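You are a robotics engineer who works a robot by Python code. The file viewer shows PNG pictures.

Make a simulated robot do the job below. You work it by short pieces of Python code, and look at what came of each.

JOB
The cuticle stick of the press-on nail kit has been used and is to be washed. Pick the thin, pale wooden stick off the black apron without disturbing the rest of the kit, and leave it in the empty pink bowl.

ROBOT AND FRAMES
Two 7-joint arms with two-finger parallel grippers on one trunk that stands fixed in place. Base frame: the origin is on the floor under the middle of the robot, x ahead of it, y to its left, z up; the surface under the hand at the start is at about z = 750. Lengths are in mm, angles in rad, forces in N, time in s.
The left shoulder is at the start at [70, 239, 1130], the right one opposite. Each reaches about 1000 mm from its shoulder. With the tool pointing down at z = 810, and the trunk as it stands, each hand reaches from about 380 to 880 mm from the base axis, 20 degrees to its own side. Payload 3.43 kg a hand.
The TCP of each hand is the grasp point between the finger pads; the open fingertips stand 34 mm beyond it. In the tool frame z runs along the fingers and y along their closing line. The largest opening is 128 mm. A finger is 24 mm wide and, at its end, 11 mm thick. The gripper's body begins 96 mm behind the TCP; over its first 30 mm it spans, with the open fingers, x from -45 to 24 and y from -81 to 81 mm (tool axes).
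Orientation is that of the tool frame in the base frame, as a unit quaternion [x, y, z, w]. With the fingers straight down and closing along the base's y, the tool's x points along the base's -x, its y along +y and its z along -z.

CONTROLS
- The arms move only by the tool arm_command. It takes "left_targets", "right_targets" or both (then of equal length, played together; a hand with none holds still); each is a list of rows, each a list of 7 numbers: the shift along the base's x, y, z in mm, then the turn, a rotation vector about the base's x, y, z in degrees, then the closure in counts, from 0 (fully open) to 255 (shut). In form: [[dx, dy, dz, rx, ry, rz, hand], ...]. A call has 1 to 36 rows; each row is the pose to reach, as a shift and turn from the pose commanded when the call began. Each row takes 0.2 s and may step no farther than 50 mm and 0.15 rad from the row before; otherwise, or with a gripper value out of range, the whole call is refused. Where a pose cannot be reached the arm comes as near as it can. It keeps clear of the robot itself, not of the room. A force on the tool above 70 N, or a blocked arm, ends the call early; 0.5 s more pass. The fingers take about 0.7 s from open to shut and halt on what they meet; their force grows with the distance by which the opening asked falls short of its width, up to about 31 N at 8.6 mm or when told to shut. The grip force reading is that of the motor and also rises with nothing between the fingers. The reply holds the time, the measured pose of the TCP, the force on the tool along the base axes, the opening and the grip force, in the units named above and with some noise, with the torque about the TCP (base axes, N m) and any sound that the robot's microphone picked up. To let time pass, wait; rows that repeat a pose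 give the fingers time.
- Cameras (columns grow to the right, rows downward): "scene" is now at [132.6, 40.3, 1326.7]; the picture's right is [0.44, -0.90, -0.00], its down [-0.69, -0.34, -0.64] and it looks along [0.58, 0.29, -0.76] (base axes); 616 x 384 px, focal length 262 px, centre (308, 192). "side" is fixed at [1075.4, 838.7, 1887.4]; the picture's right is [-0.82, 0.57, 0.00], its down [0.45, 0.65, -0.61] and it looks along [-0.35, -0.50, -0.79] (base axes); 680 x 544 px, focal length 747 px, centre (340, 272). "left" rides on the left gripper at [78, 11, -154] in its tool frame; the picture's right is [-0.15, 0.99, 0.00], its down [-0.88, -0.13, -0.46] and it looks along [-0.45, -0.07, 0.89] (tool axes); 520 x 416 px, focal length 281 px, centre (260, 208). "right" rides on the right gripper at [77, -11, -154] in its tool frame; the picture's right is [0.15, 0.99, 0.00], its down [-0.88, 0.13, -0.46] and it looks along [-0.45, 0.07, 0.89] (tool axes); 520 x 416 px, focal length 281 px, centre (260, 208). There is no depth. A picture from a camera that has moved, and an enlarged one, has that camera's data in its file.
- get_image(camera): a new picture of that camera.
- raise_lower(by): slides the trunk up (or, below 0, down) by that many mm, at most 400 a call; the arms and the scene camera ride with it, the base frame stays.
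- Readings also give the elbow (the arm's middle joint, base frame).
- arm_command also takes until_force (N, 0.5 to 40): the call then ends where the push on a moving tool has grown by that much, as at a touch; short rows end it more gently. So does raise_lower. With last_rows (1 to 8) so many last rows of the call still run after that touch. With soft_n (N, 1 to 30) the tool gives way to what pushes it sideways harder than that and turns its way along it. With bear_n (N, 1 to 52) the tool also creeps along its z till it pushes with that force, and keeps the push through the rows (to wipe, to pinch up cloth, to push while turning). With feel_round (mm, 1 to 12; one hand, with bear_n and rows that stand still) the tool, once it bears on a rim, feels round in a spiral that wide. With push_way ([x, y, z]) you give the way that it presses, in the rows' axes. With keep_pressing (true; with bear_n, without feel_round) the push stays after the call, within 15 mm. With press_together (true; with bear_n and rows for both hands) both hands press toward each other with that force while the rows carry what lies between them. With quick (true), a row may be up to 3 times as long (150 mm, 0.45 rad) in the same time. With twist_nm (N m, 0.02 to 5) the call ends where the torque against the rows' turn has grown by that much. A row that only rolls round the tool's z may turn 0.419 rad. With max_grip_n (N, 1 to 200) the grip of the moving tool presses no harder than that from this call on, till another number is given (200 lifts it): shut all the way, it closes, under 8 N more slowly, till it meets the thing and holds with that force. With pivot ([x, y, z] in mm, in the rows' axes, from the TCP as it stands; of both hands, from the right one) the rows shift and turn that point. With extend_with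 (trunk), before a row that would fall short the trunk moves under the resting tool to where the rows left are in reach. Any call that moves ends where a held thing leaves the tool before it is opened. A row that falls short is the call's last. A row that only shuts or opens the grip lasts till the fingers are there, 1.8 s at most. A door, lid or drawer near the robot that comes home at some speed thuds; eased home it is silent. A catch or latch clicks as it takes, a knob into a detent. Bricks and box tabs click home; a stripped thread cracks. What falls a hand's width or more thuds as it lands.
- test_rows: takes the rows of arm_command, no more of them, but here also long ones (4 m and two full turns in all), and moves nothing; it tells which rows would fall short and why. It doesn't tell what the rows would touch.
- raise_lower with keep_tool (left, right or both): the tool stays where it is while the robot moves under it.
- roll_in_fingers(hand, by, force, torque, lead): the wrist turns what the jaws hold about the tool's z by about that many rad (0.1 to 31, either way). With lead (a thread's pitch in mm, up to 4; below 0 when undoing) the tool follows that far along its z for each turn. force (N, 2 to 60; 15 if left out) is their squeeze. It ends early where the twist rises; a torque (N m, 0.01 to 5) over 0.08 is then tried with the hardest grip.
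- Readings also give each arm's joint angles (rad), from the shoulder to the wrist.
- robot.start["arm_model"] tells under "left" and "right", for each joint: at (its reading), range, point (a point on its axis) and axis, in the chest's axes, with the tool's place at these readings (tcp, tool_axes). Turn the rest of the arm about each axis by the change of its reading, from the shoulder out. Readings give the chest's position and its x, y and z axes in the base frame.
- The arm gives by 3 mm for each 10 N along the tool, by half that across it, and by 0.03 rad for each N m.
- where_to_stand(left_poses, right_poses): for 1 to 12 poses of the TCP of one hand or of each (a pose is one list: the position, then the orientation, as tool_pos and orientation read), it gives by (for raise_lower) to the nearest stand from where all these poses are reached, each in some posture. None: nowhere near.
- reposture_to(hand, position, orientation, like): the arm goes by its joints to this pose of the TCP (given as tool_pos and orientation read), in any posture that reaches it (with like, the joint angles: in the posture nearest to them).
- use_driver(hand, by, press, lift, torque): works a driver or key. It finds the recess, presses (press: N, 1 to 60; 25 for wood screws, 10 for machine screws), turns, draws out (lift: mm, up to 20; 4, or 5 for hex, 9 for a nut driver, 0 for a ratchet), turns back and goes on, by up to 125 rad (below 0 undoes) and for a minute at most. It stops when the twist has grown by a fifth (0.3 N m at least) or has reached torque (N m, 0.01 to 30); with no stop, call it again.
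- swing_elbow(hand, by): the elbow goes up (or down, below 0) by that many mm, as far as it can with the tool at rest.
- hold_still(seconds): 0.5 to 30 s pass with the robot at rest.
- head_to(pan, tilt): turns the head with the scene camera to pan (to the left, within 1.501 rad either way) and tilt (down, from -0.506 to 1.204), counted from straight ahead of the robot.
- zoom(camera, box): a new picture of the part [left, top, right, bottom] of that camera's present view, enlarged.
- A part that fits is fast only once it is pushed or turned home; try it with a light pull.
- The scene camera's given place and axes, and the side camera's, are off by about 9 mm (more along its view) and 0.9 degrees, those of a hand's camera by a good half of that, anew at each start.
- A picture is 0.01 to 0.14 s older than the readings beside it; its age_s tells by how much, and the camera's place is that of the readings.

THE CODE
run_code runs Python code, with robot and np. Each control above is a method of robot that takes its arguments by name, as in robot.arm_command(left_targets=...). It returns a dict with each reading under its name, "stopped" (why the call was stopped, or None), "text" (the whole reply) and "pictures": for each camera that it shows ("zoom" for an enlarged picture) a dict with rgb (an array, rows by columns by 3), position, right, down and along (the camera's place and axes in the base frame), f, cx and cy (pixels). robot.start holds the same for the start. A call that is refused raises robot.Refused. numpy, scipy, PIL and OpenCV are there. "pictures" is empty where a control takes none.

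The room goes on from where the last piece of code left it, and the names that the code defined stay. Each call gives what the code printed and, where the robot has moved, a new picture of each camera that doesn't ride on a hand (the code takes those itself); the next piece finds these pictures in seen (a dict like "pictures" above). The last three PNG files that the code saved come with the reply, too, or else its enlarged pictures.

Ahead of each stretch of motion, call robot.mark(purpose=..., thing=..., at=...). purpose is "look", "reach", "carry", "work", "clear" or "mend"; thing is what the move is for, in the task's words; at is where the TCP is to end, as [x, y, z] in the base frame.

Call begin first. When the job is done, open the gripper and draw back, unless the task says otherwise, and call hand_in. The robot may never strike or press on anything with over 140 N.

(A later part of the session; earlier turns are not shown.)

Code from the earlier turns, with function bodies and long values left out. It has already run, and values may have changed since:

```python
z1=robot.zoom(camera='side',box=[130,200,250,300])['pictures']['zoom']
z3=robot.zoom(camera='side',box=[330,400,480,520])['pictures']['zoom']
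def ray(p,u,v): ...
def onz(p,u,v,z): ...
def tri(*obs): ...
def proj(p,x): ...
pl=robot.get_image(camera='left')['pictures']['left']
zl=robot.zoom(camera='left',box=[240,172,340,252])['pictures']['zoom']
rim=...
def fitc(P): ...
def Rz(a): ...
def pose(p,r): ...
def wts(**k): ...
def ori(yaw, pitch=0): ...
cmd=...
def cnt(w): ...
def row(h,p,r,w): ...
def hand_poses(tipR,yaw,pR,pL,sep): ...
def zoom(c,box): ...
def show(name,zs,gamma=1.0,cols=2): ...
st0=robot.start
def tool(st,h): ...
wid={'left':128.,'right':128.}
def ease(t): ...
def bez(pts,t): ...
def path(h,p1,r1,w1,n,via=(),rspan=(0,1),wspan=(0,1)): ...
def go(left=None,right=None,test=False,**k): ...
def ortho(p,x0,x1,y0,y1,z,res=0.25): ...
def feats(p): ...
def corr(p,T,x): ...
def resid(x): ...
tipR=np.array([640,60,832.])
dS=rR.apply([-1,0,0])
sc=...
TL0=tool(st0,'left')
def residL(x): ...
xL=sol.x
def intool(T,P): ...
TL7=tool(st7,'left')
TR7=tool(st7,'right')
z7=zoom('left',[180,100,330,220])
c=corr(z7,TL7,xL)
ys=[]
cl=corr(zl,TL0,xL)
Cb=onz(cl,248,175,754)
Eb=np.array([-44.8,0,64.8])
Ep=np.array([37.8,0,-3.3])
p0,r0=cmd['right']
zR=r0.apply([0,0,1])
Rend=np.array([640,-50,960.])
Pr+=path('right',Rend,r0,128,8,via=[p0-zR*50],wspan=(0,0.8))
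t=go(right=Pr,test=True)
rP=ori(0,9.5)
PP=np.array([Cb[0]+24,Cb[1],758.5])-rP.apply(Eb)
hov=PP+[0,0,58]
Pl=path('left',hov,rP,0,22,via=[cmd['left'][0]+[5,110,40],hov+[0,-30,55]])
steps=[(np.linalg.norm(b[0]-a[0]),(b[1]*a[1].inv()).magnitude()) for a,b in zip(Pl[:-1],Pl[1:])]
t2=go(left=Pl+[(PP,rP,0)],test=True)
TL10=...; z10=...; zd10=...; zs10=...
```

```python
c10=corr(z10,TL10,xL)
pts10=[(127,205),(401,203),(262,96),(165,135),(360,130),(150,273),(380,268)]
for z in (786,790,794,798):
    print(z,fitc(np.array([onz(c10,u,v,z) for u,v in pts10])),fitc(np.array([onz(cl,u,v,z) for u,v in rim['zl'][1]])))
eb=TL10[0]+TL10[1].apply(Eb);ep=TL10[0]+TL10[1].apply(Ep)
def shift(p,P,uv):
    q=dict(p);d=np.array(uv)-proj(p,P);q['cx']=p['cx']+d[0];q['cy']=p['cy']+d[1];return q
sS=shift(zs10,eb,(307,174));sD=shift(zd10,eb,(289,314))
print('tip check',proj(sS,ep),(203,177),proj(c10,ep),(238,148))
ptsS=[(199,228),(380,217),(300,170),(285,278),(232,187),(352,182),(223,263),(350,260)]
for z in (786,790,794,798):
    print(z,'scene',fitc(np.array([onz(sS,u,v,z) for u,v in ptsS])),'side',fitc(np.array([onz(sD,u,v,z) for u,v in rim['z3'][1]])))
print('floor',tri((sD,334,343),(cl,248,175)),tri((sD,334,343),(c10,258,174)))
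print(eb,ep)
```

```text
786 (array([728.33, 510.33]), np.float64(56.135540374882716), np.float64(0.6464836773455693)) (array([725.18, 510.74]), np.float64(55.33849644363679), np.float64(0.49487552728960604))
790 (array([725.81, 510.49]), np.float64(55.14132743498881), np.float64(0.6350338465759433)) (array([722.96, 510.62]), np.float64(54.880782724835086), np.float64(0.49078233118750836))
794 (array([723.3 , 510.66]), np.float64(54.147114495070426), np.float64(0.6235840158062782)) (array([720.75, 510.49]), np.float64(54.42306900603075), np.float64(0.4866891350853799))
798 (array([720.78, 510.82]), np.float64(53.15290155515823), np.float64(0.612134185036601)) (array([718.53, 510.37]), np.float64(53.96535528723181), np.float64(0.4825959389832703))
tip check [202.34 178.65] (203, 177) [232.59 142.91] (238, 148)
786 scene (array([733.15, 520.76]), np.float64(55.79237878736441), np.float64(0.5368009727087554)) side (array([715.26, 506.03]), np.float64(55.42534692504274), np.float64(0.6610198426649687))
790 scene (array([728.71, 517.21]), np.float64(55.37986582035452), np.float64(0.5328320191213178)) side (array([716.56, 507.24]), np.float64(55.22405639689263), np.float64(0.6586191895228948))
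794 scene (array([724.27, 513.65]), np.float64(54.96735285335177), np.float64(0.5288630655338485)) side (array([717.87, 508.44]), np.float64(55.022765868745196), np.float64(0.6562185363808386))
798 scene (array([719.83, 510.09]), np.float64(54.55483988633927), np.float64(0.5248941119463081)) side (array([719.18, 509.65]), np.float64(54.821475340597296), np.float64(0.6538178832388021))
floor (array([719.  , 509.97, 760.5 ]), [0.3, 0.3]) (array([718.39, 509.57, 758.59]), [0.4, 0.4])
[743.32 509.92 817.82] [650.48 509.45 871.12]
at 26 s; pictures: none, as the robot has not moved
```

```python
p0,r0=cmd['left']
robot.mark(purpose='carry',thing='cuticle stick',at=(TL10[0]+[1.5,0,-56]).tolist())
st11=go(left=path('left',p0+[1.5,0,-51],r0,0,8))
TL11=tool(st11,'left')
z11=zoom('left',[150,85,380,269])
zs11=zoom('scene',[220,95,310,155]);zd11=zoom('side',[350,420,460,510])
show('a.png',[z11,zs11,zd11],1.0)
```

```text
clock: 28.2
left_tool_pos: [690.7, 510.1, 823.3]
left_orientation: [-0.002, 0.996, 0.001, 0.084]
left_contact_force: [0.3, 0.1, -0.4]
left_wrist_torque: [0.04, 0.02, 0.01]
left_width: 3.0
left_gripper_force: 31.0
left_joint angles: [1.471, 1.021, -1.602, 1.356, 1.482, -1.283, 0.351]
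left_elbow: [321.1, 586.0, 1104.5]
right_tool_pos: [638.7, -50.8, 960.2]
right_orientation: [-0.695, 0.697, 0.123, 0.125]
right_contact_force: [0.0, 0.1, 0.2]
right_wrist_torque: [0.02, -0.03, 0.0]
right_width: 127.7
right_gripper_force: 0.0
right_joint angles: [1.393, 0.461, -1.138, 1.634, 1.571, -1.606, -0.429]
right_elbow: [465.1, -403.6, 1073.5]
left joints allow a turn about the tool's z of: [3.316, -2.618]
trunk travel left (down, up): [-611.0, 329.0]
chest position: [4.1, 1.0, 1129.4]
chest axes: [[1.0, 0.0, -0.0045], [0.0, 1.0, -0.0012], [0.0045, 0.0012, 1.0]]
head pan, tilt: [0.459, 0.866]
at 28 s; pictures: scene, side, a.png
```

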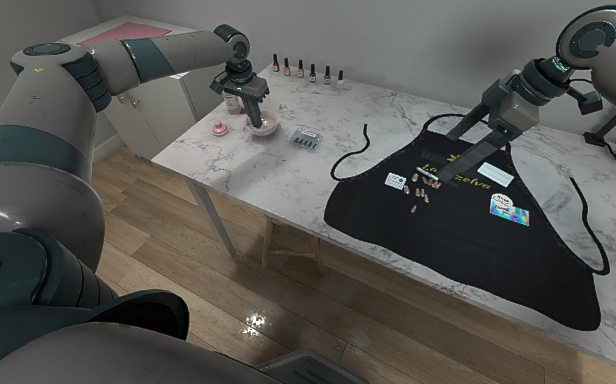

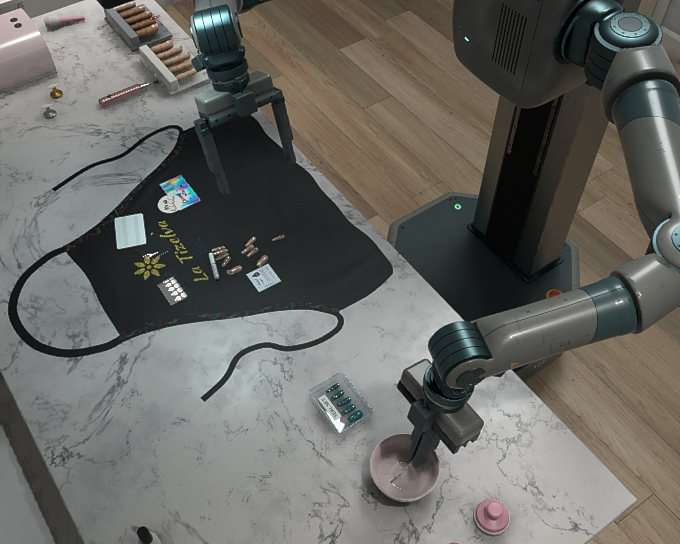

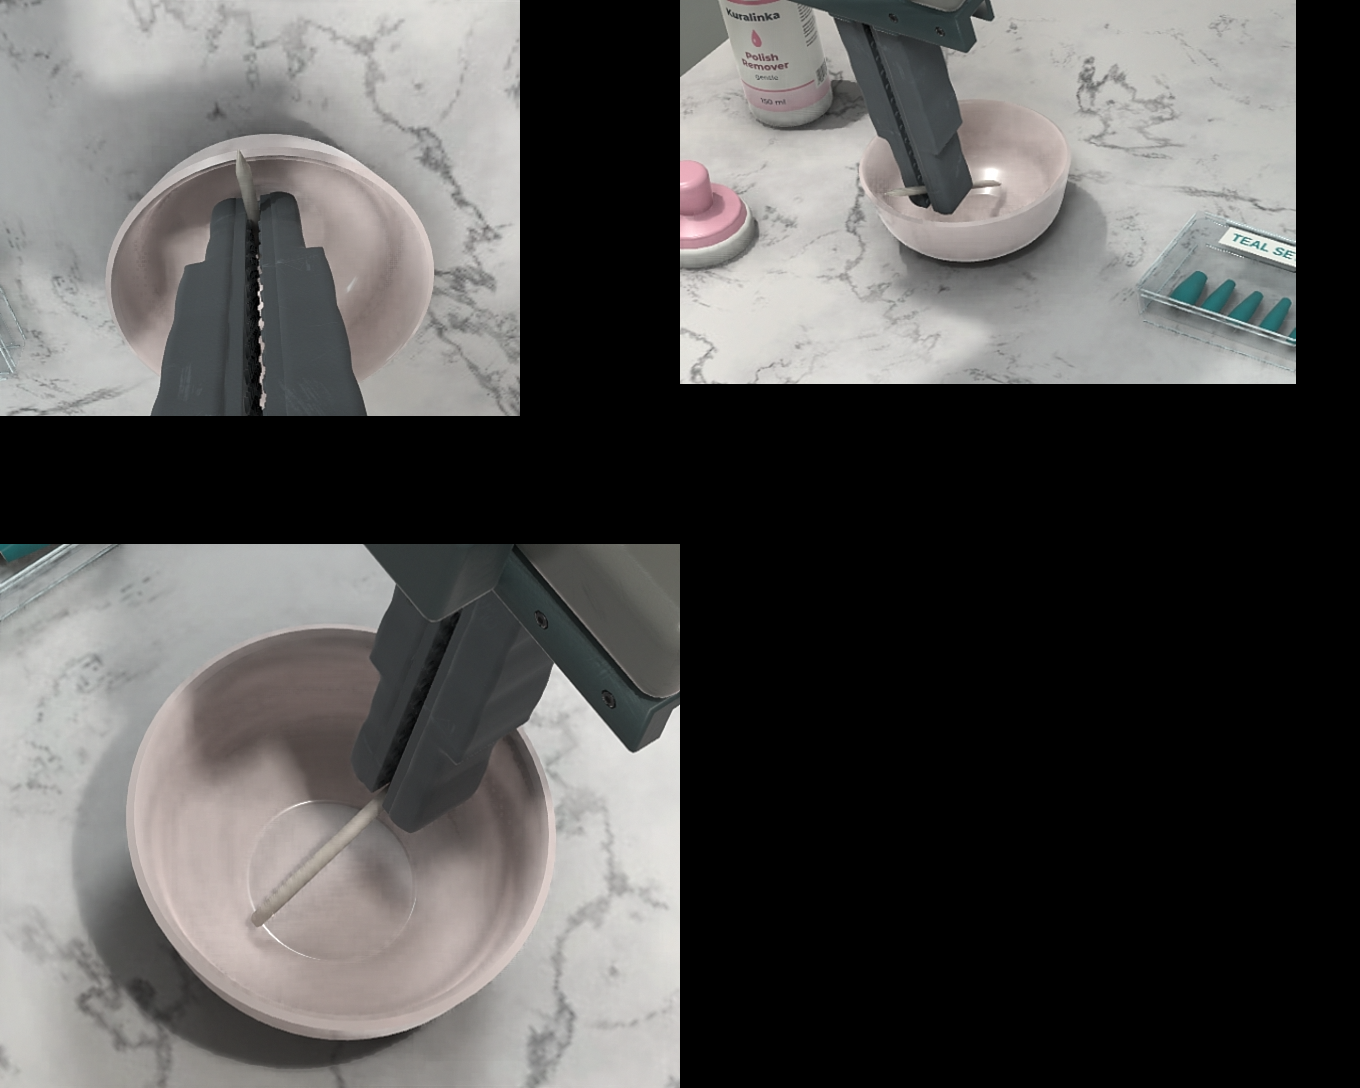

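```python
p0,r0=cmd['left']
st12=go(left=[(p0+[0,0,-d],r0,0) for d in (1.5,3,4,5,5.8,6.5)],until_force=1.5)
z12=zoom('left',[150,85,380,269])
zs12=zoom('scene',[220,95,310,155]);zd12=zoom('side',[350,420,460,510])
show('a.png',[z12,zs12,zd12],1.0)
```

```text
clock: 29.5
left_tool_pos: [689.9, 509.3, 818.1]
left_orientation: [-0.001, 0.996, 0.0, 0.084]
left_contact_force: [0.6, 0.2, -0.3]
left_wrist_torque: [0.0, -0.03, -0.01]
left_width: 3.0
left_gripper_force: 30.6
left_joint angles: [1.461, 1.019, -1.602, 1.354, 1.48, -1.274, 0.351]
left_elbow: [320.8, 588.4, 1099.2]
right_tool_pos: [638.7, -50.8, 960.1]
right_orientation: [-0.695, 0.697, 0.123, 0.125]
right_contact_force: [-0.1, -1.3, 0.6]
right_wrist_torque: [0.02, -0.01, -0.01]
right_width: 127.7
right_gripper_force: 0.0
right_joint angles: [1.393, 0.461, -1.138, 1.634, 1.571, -1.606, -0.429]
right_elbow: [465.1, -403.6, 1073.5]
left joints allow a turn about the tool's z of: [3.316, -2.618]
trunk travel left (down, up): [-611.0, 329.0]
chest position: [4.1, 1.0, 1129.4]
chest axes: [[1.0, 0.0, -0.0045], [0.0, 1.0, -0.0013], [0.0045, 0.0013, 1.0]]
head pan, tilt: [0.459, 0.866]
at 30 s; pictures: scene, side, a.png
```

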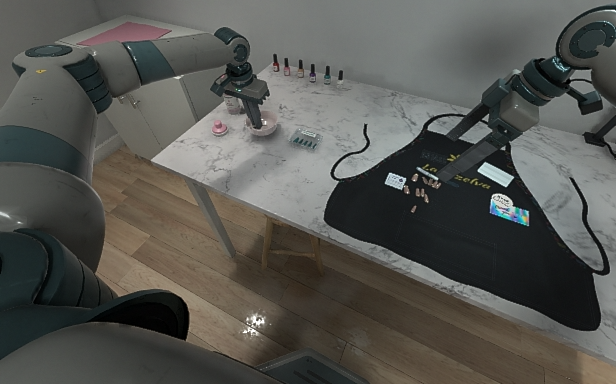

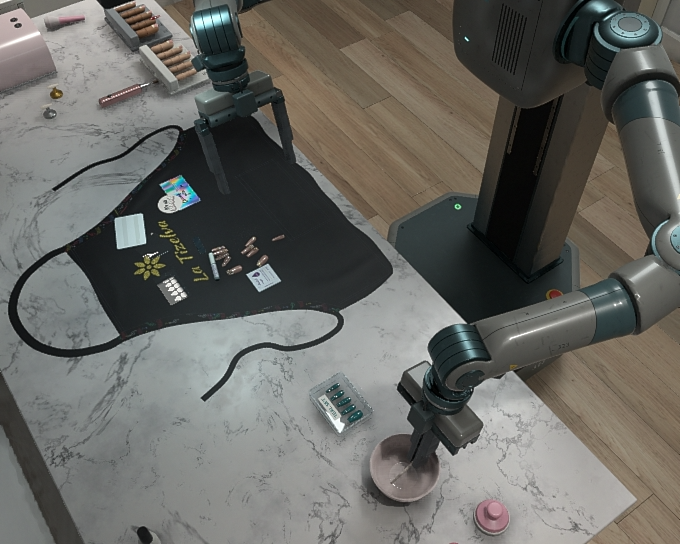

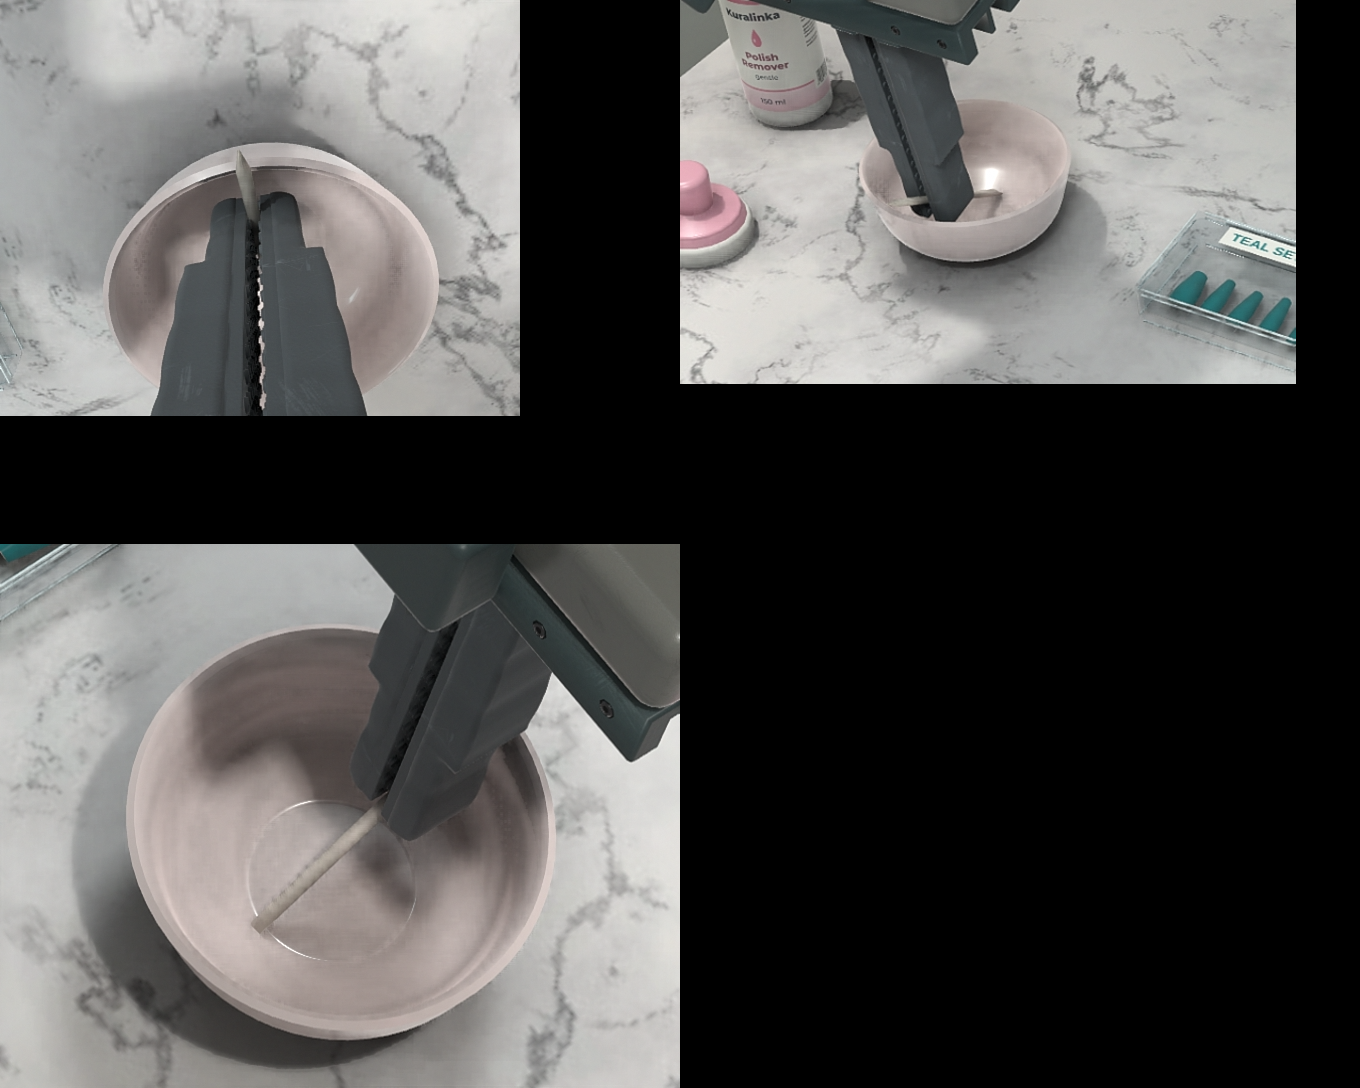

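```python
p0,r0=cmd['left'];Lend=p0+[-25,0,125]
robot.mark(purpose='clear',thing='cuticle stick',at=Lend.tolist())
st13=go(left=[(p0,r0,13),(p0,r0,13)])
z13=zoom('left',[150,85,380,269])
zs13=zoom('scene',[220,95,310,155]);zd13=zoom('side',[350,420,460,510])
show('a.png',[z13,zs13,zd13],1.0)
```

```text
clock: 31.0
left_tool_pos: [690.3, 508.9, 816.9]
left_orientation: [-0.001, 0.997, 0.0, 0.083]
left_contact_force: [-0.1, 0.3, -0.7]
left_mean force: [-0.01, 0.26, -0.08]
left_wrist_torque: [-0.03, 0.02, -0.01]
left_width: 12.3
left_gripper_force: 0.1
left_joint angles: [1.459, 1.019, -1.602, 1.353, 1.48, -1.274, 0.351]
left_elbow: [321.6, 584.6, 1099.4]
right_tool_pos: [638.7, -50.8, 960.1]
right_orientation: [-0.695, 0.697, 0.123, 0.125]
right_contact_force: [-0.5, 0.3, 0.4]
right_mean force: [-0.08, -0.01, 0.08]
right_wrist_torque: [-0.02, 0.0, -0.01]
right_width: 127.7
right_gripper_force: 0.0
right_joint angles: [1.393, 0.461, -1.138, 1.634, 1.571, -1.606, -0.429]
right_elbow: [465.1, -403.6, 1073.5]
left joints allow a turn about the tool's z of: [3.316, -2.618]
trunk travel left (down, up): [-611.0, 329.0]
chest position: [4.1, 1.0, 1129.4]
chest axes: [[1.0, 0.0, -0.0045], [0.0, 1.0, -0.0013], [0.0045, 0.0013, 1.0]]
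head pan, tilt: [0.459, 0.866]
at 31 s; pictures: scene, side, a.png
```

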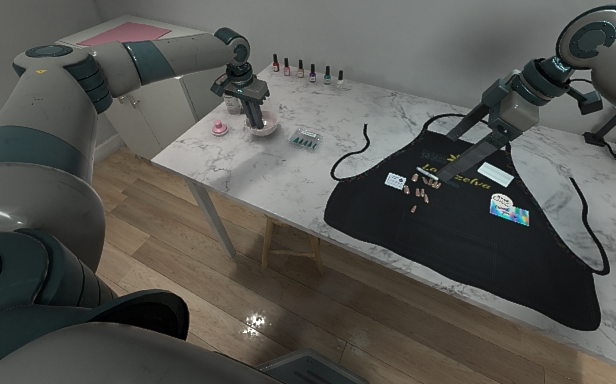

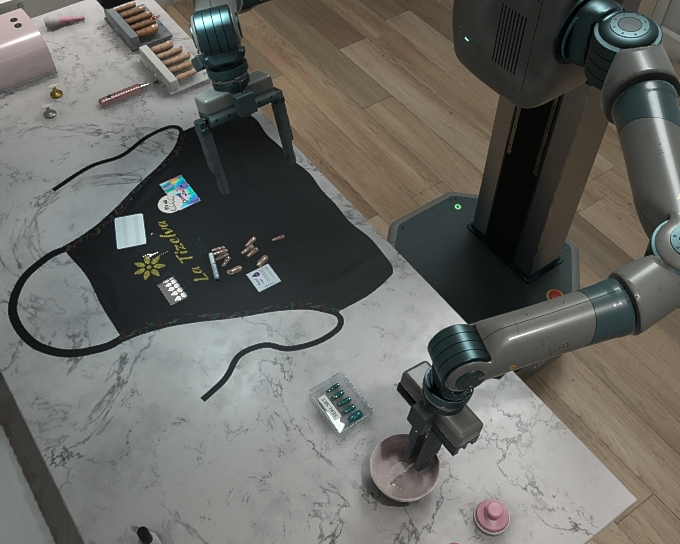

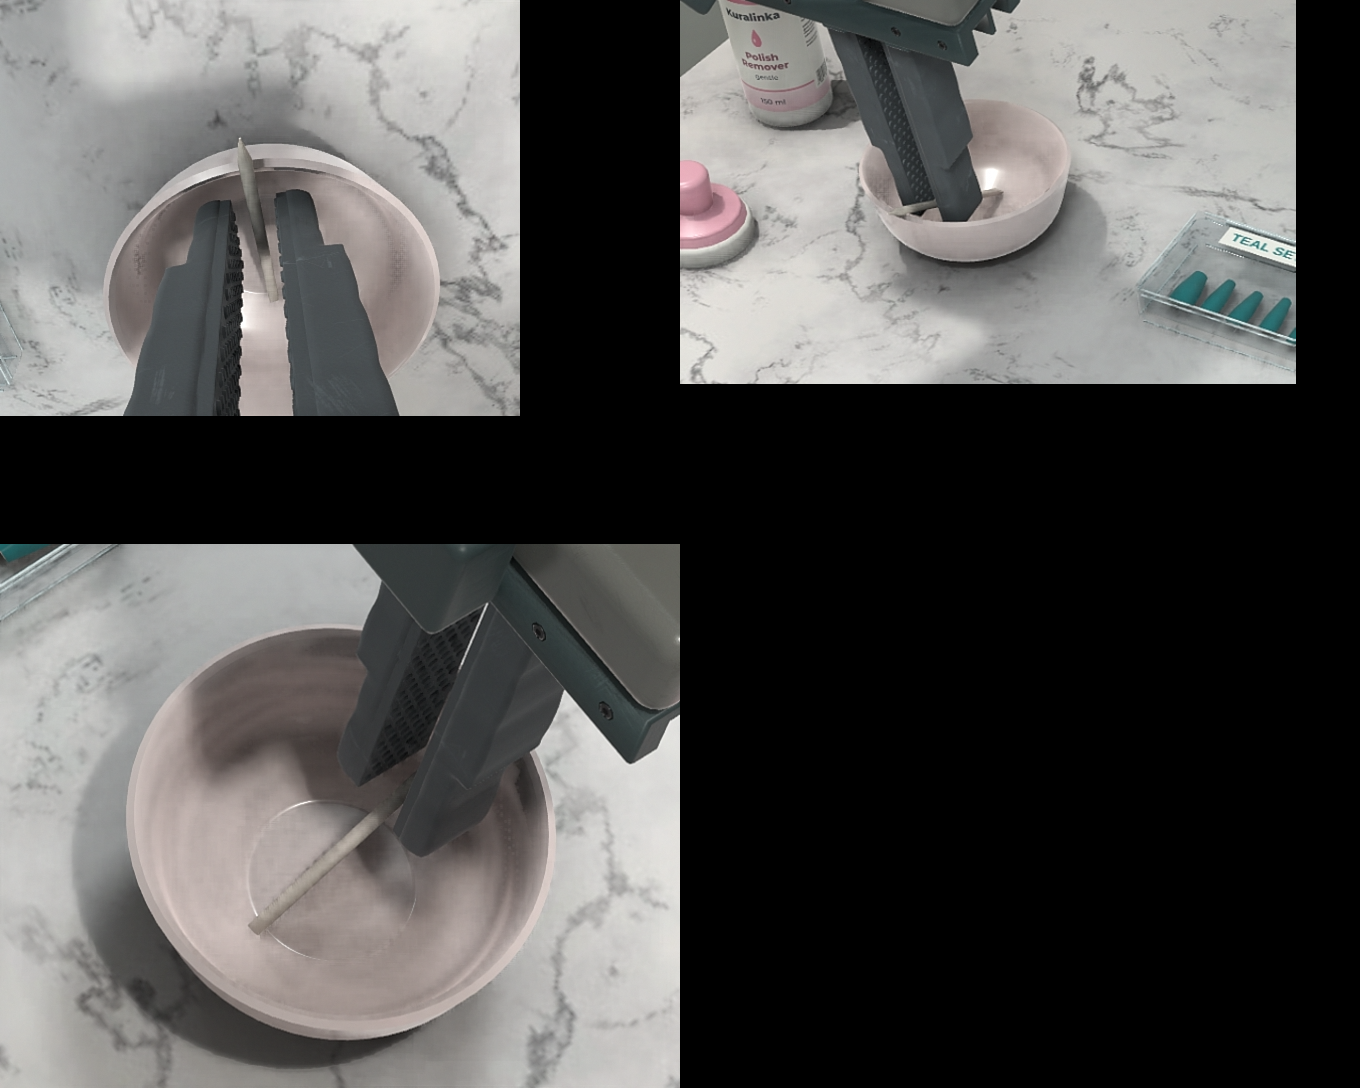

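```python
p0,r0=cmd['left'];Lend=p0+[-30,0,150]
P=path('left',Lend,r0,128,11,via=[p0+[0,0,75]],wspan=(0.5,0.95))
t=go(left=P,test=True);print(t)
if 'every row is in reach' in t:
    robot.mark(purpose='clear',thing='cuticle stick',at=Lend.tolist())
    st14=go(left=P)
    z14=zoom('left',[190,90,340,210])
    zs14=zoom('scene',[220,95,310,155]);zd14=zoom('side',[330,400,480,520])
    show('a.png',[z14,zs14,zd14,z3],1.0)
    k=zoom('side',[130,200,250,300])
    show('kit.png',[z1,k],0.8)
```

```text
every row is in reach
clock: 33.6
left_tool_pos: [661.1, 508.5, 968.3]
left_orientation: [0.0, 0.996, 0.003, 0.084]
left_contact_force: [-1.1, 0.0, 0.0]
left_wrist_torque: [0.02, -0.01, -0.02]
left_width: 128.3
left_gripper_force: 0.0
left_joint angles: [1.676, 1.089, -1.527, 1.482, 1.534, -1.552, 0.393]
left_elbow: [296.6, 604.5, 1153.6]
right_tool_pos: [638.7, -50.8, 960.1]
right_orientation: [-0.695, 0.697, 0.123, 0.125]
right_contact_force: [-0.3, -0.8, -0.2]
right_wrist_torque: [0.0, 0.0, 0.0]
right_width: 127.7
right_gripper_force: 0.0
right_joint angles: [1.389, 0.461, -1.14, 1.634, 1.567, -1.604, -0.431]
right_elbow: [462.3, -402.2, 1072.0]
left joints allow a turn about the tool's z of: [3.316, -2.618]
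trunk travel left (down, up): [-611.0, 329.0]
chest position: [5.8, 1.3, 1129.2]
chest axes: [[1.0, 0.0, -0.0044], [0.0, 1.0, -0.0013], [0.0044, 0.0013, 1.0]]
head pan, tilt: [0.459, 0.866]
at 34 s; pictures: scene, side, a.png, kit.png
```

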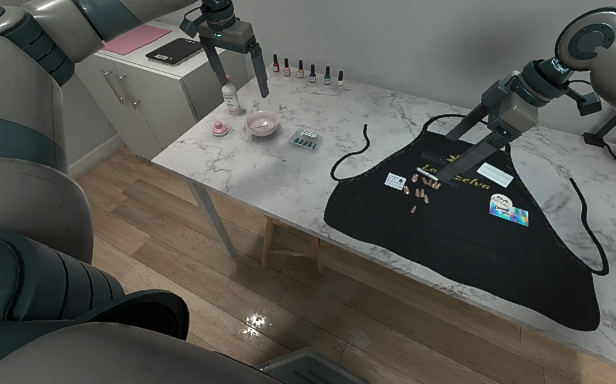

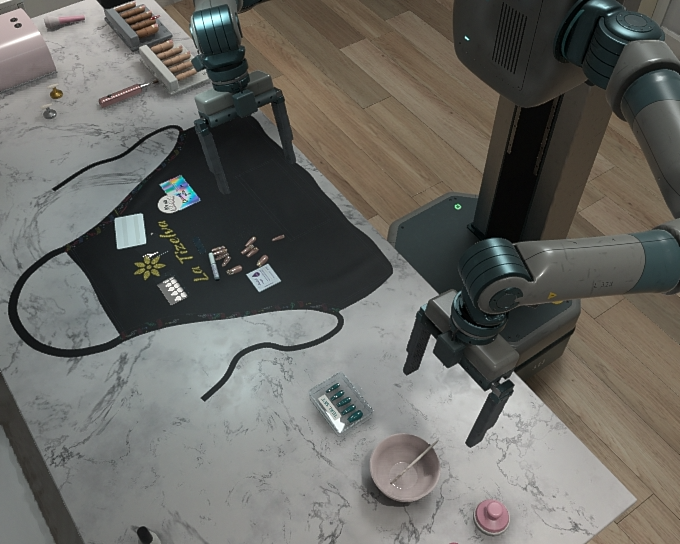

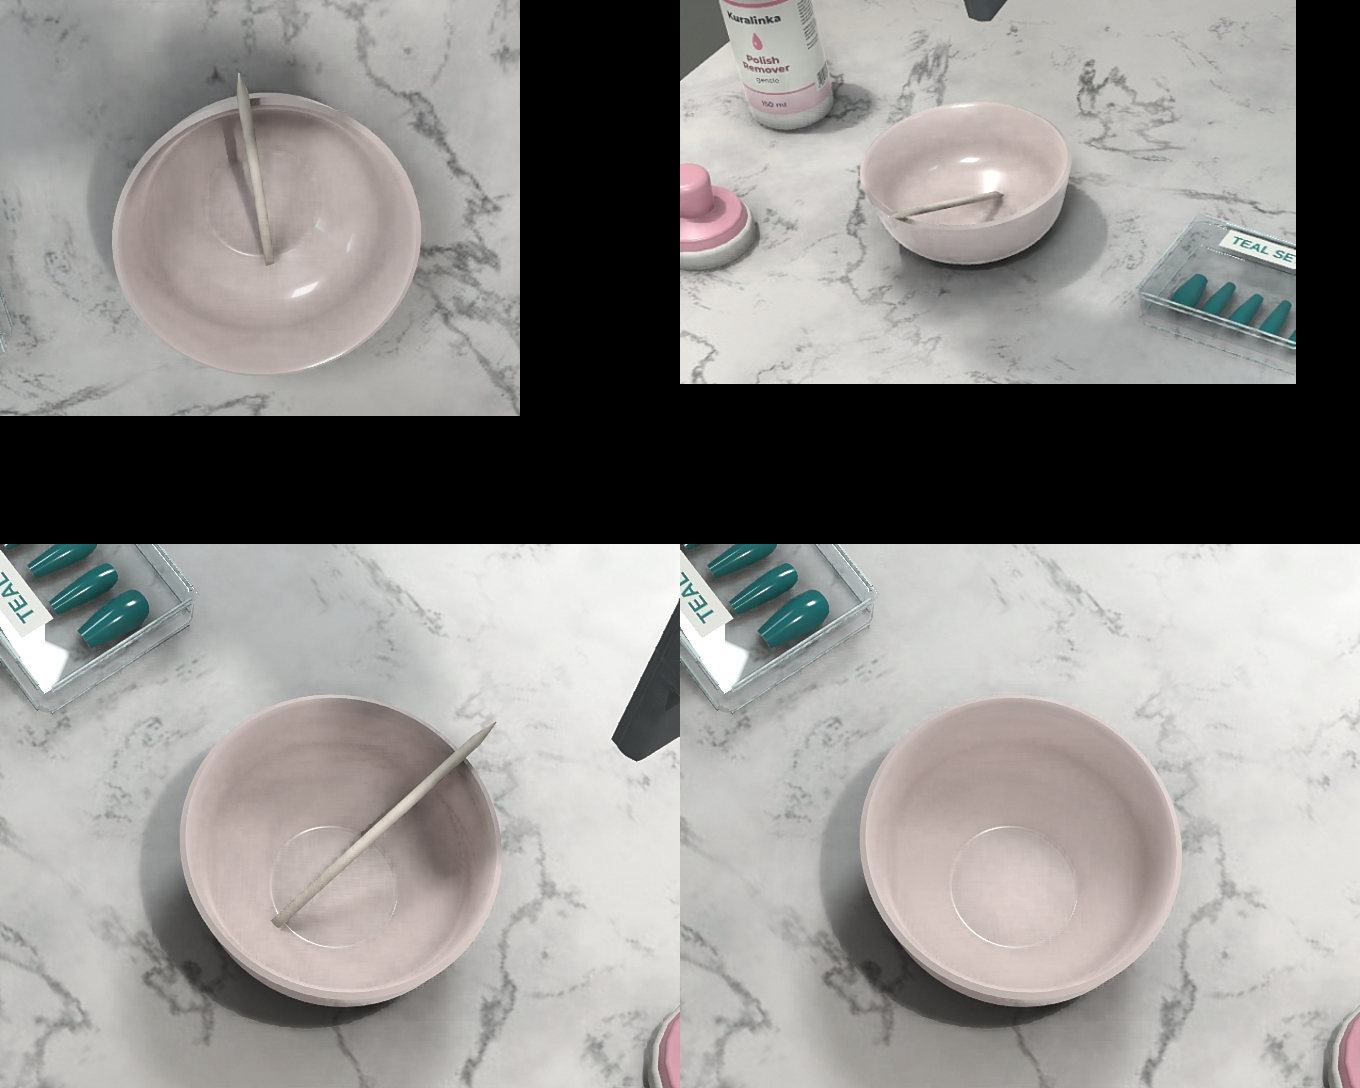

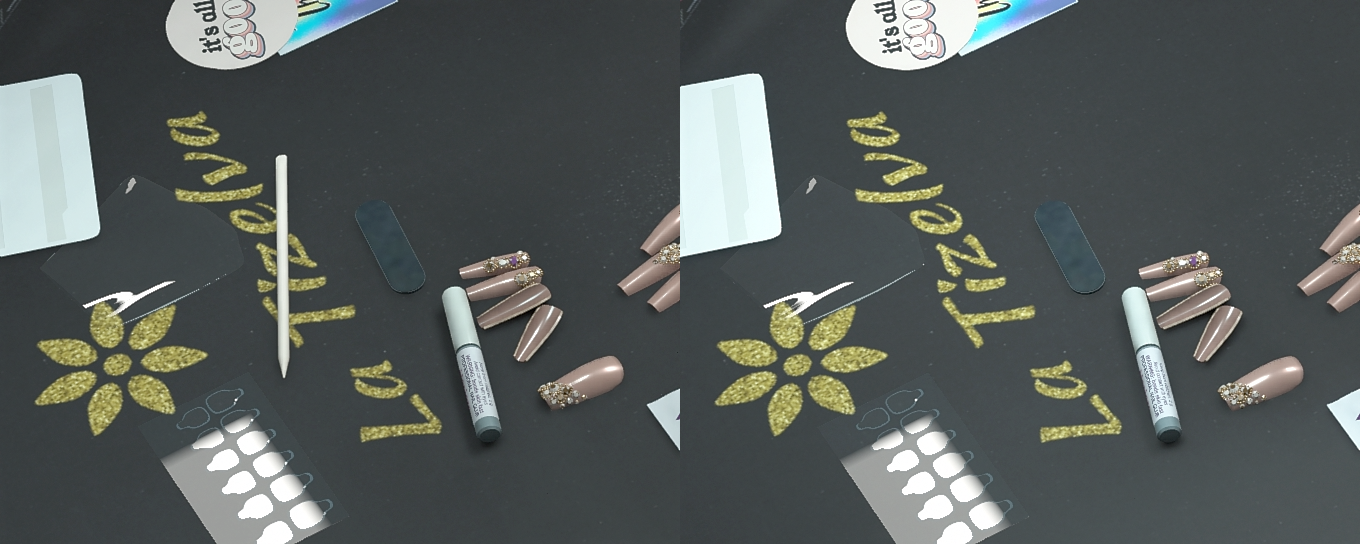

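Request:
hand_in()

```text
Handed in.
```

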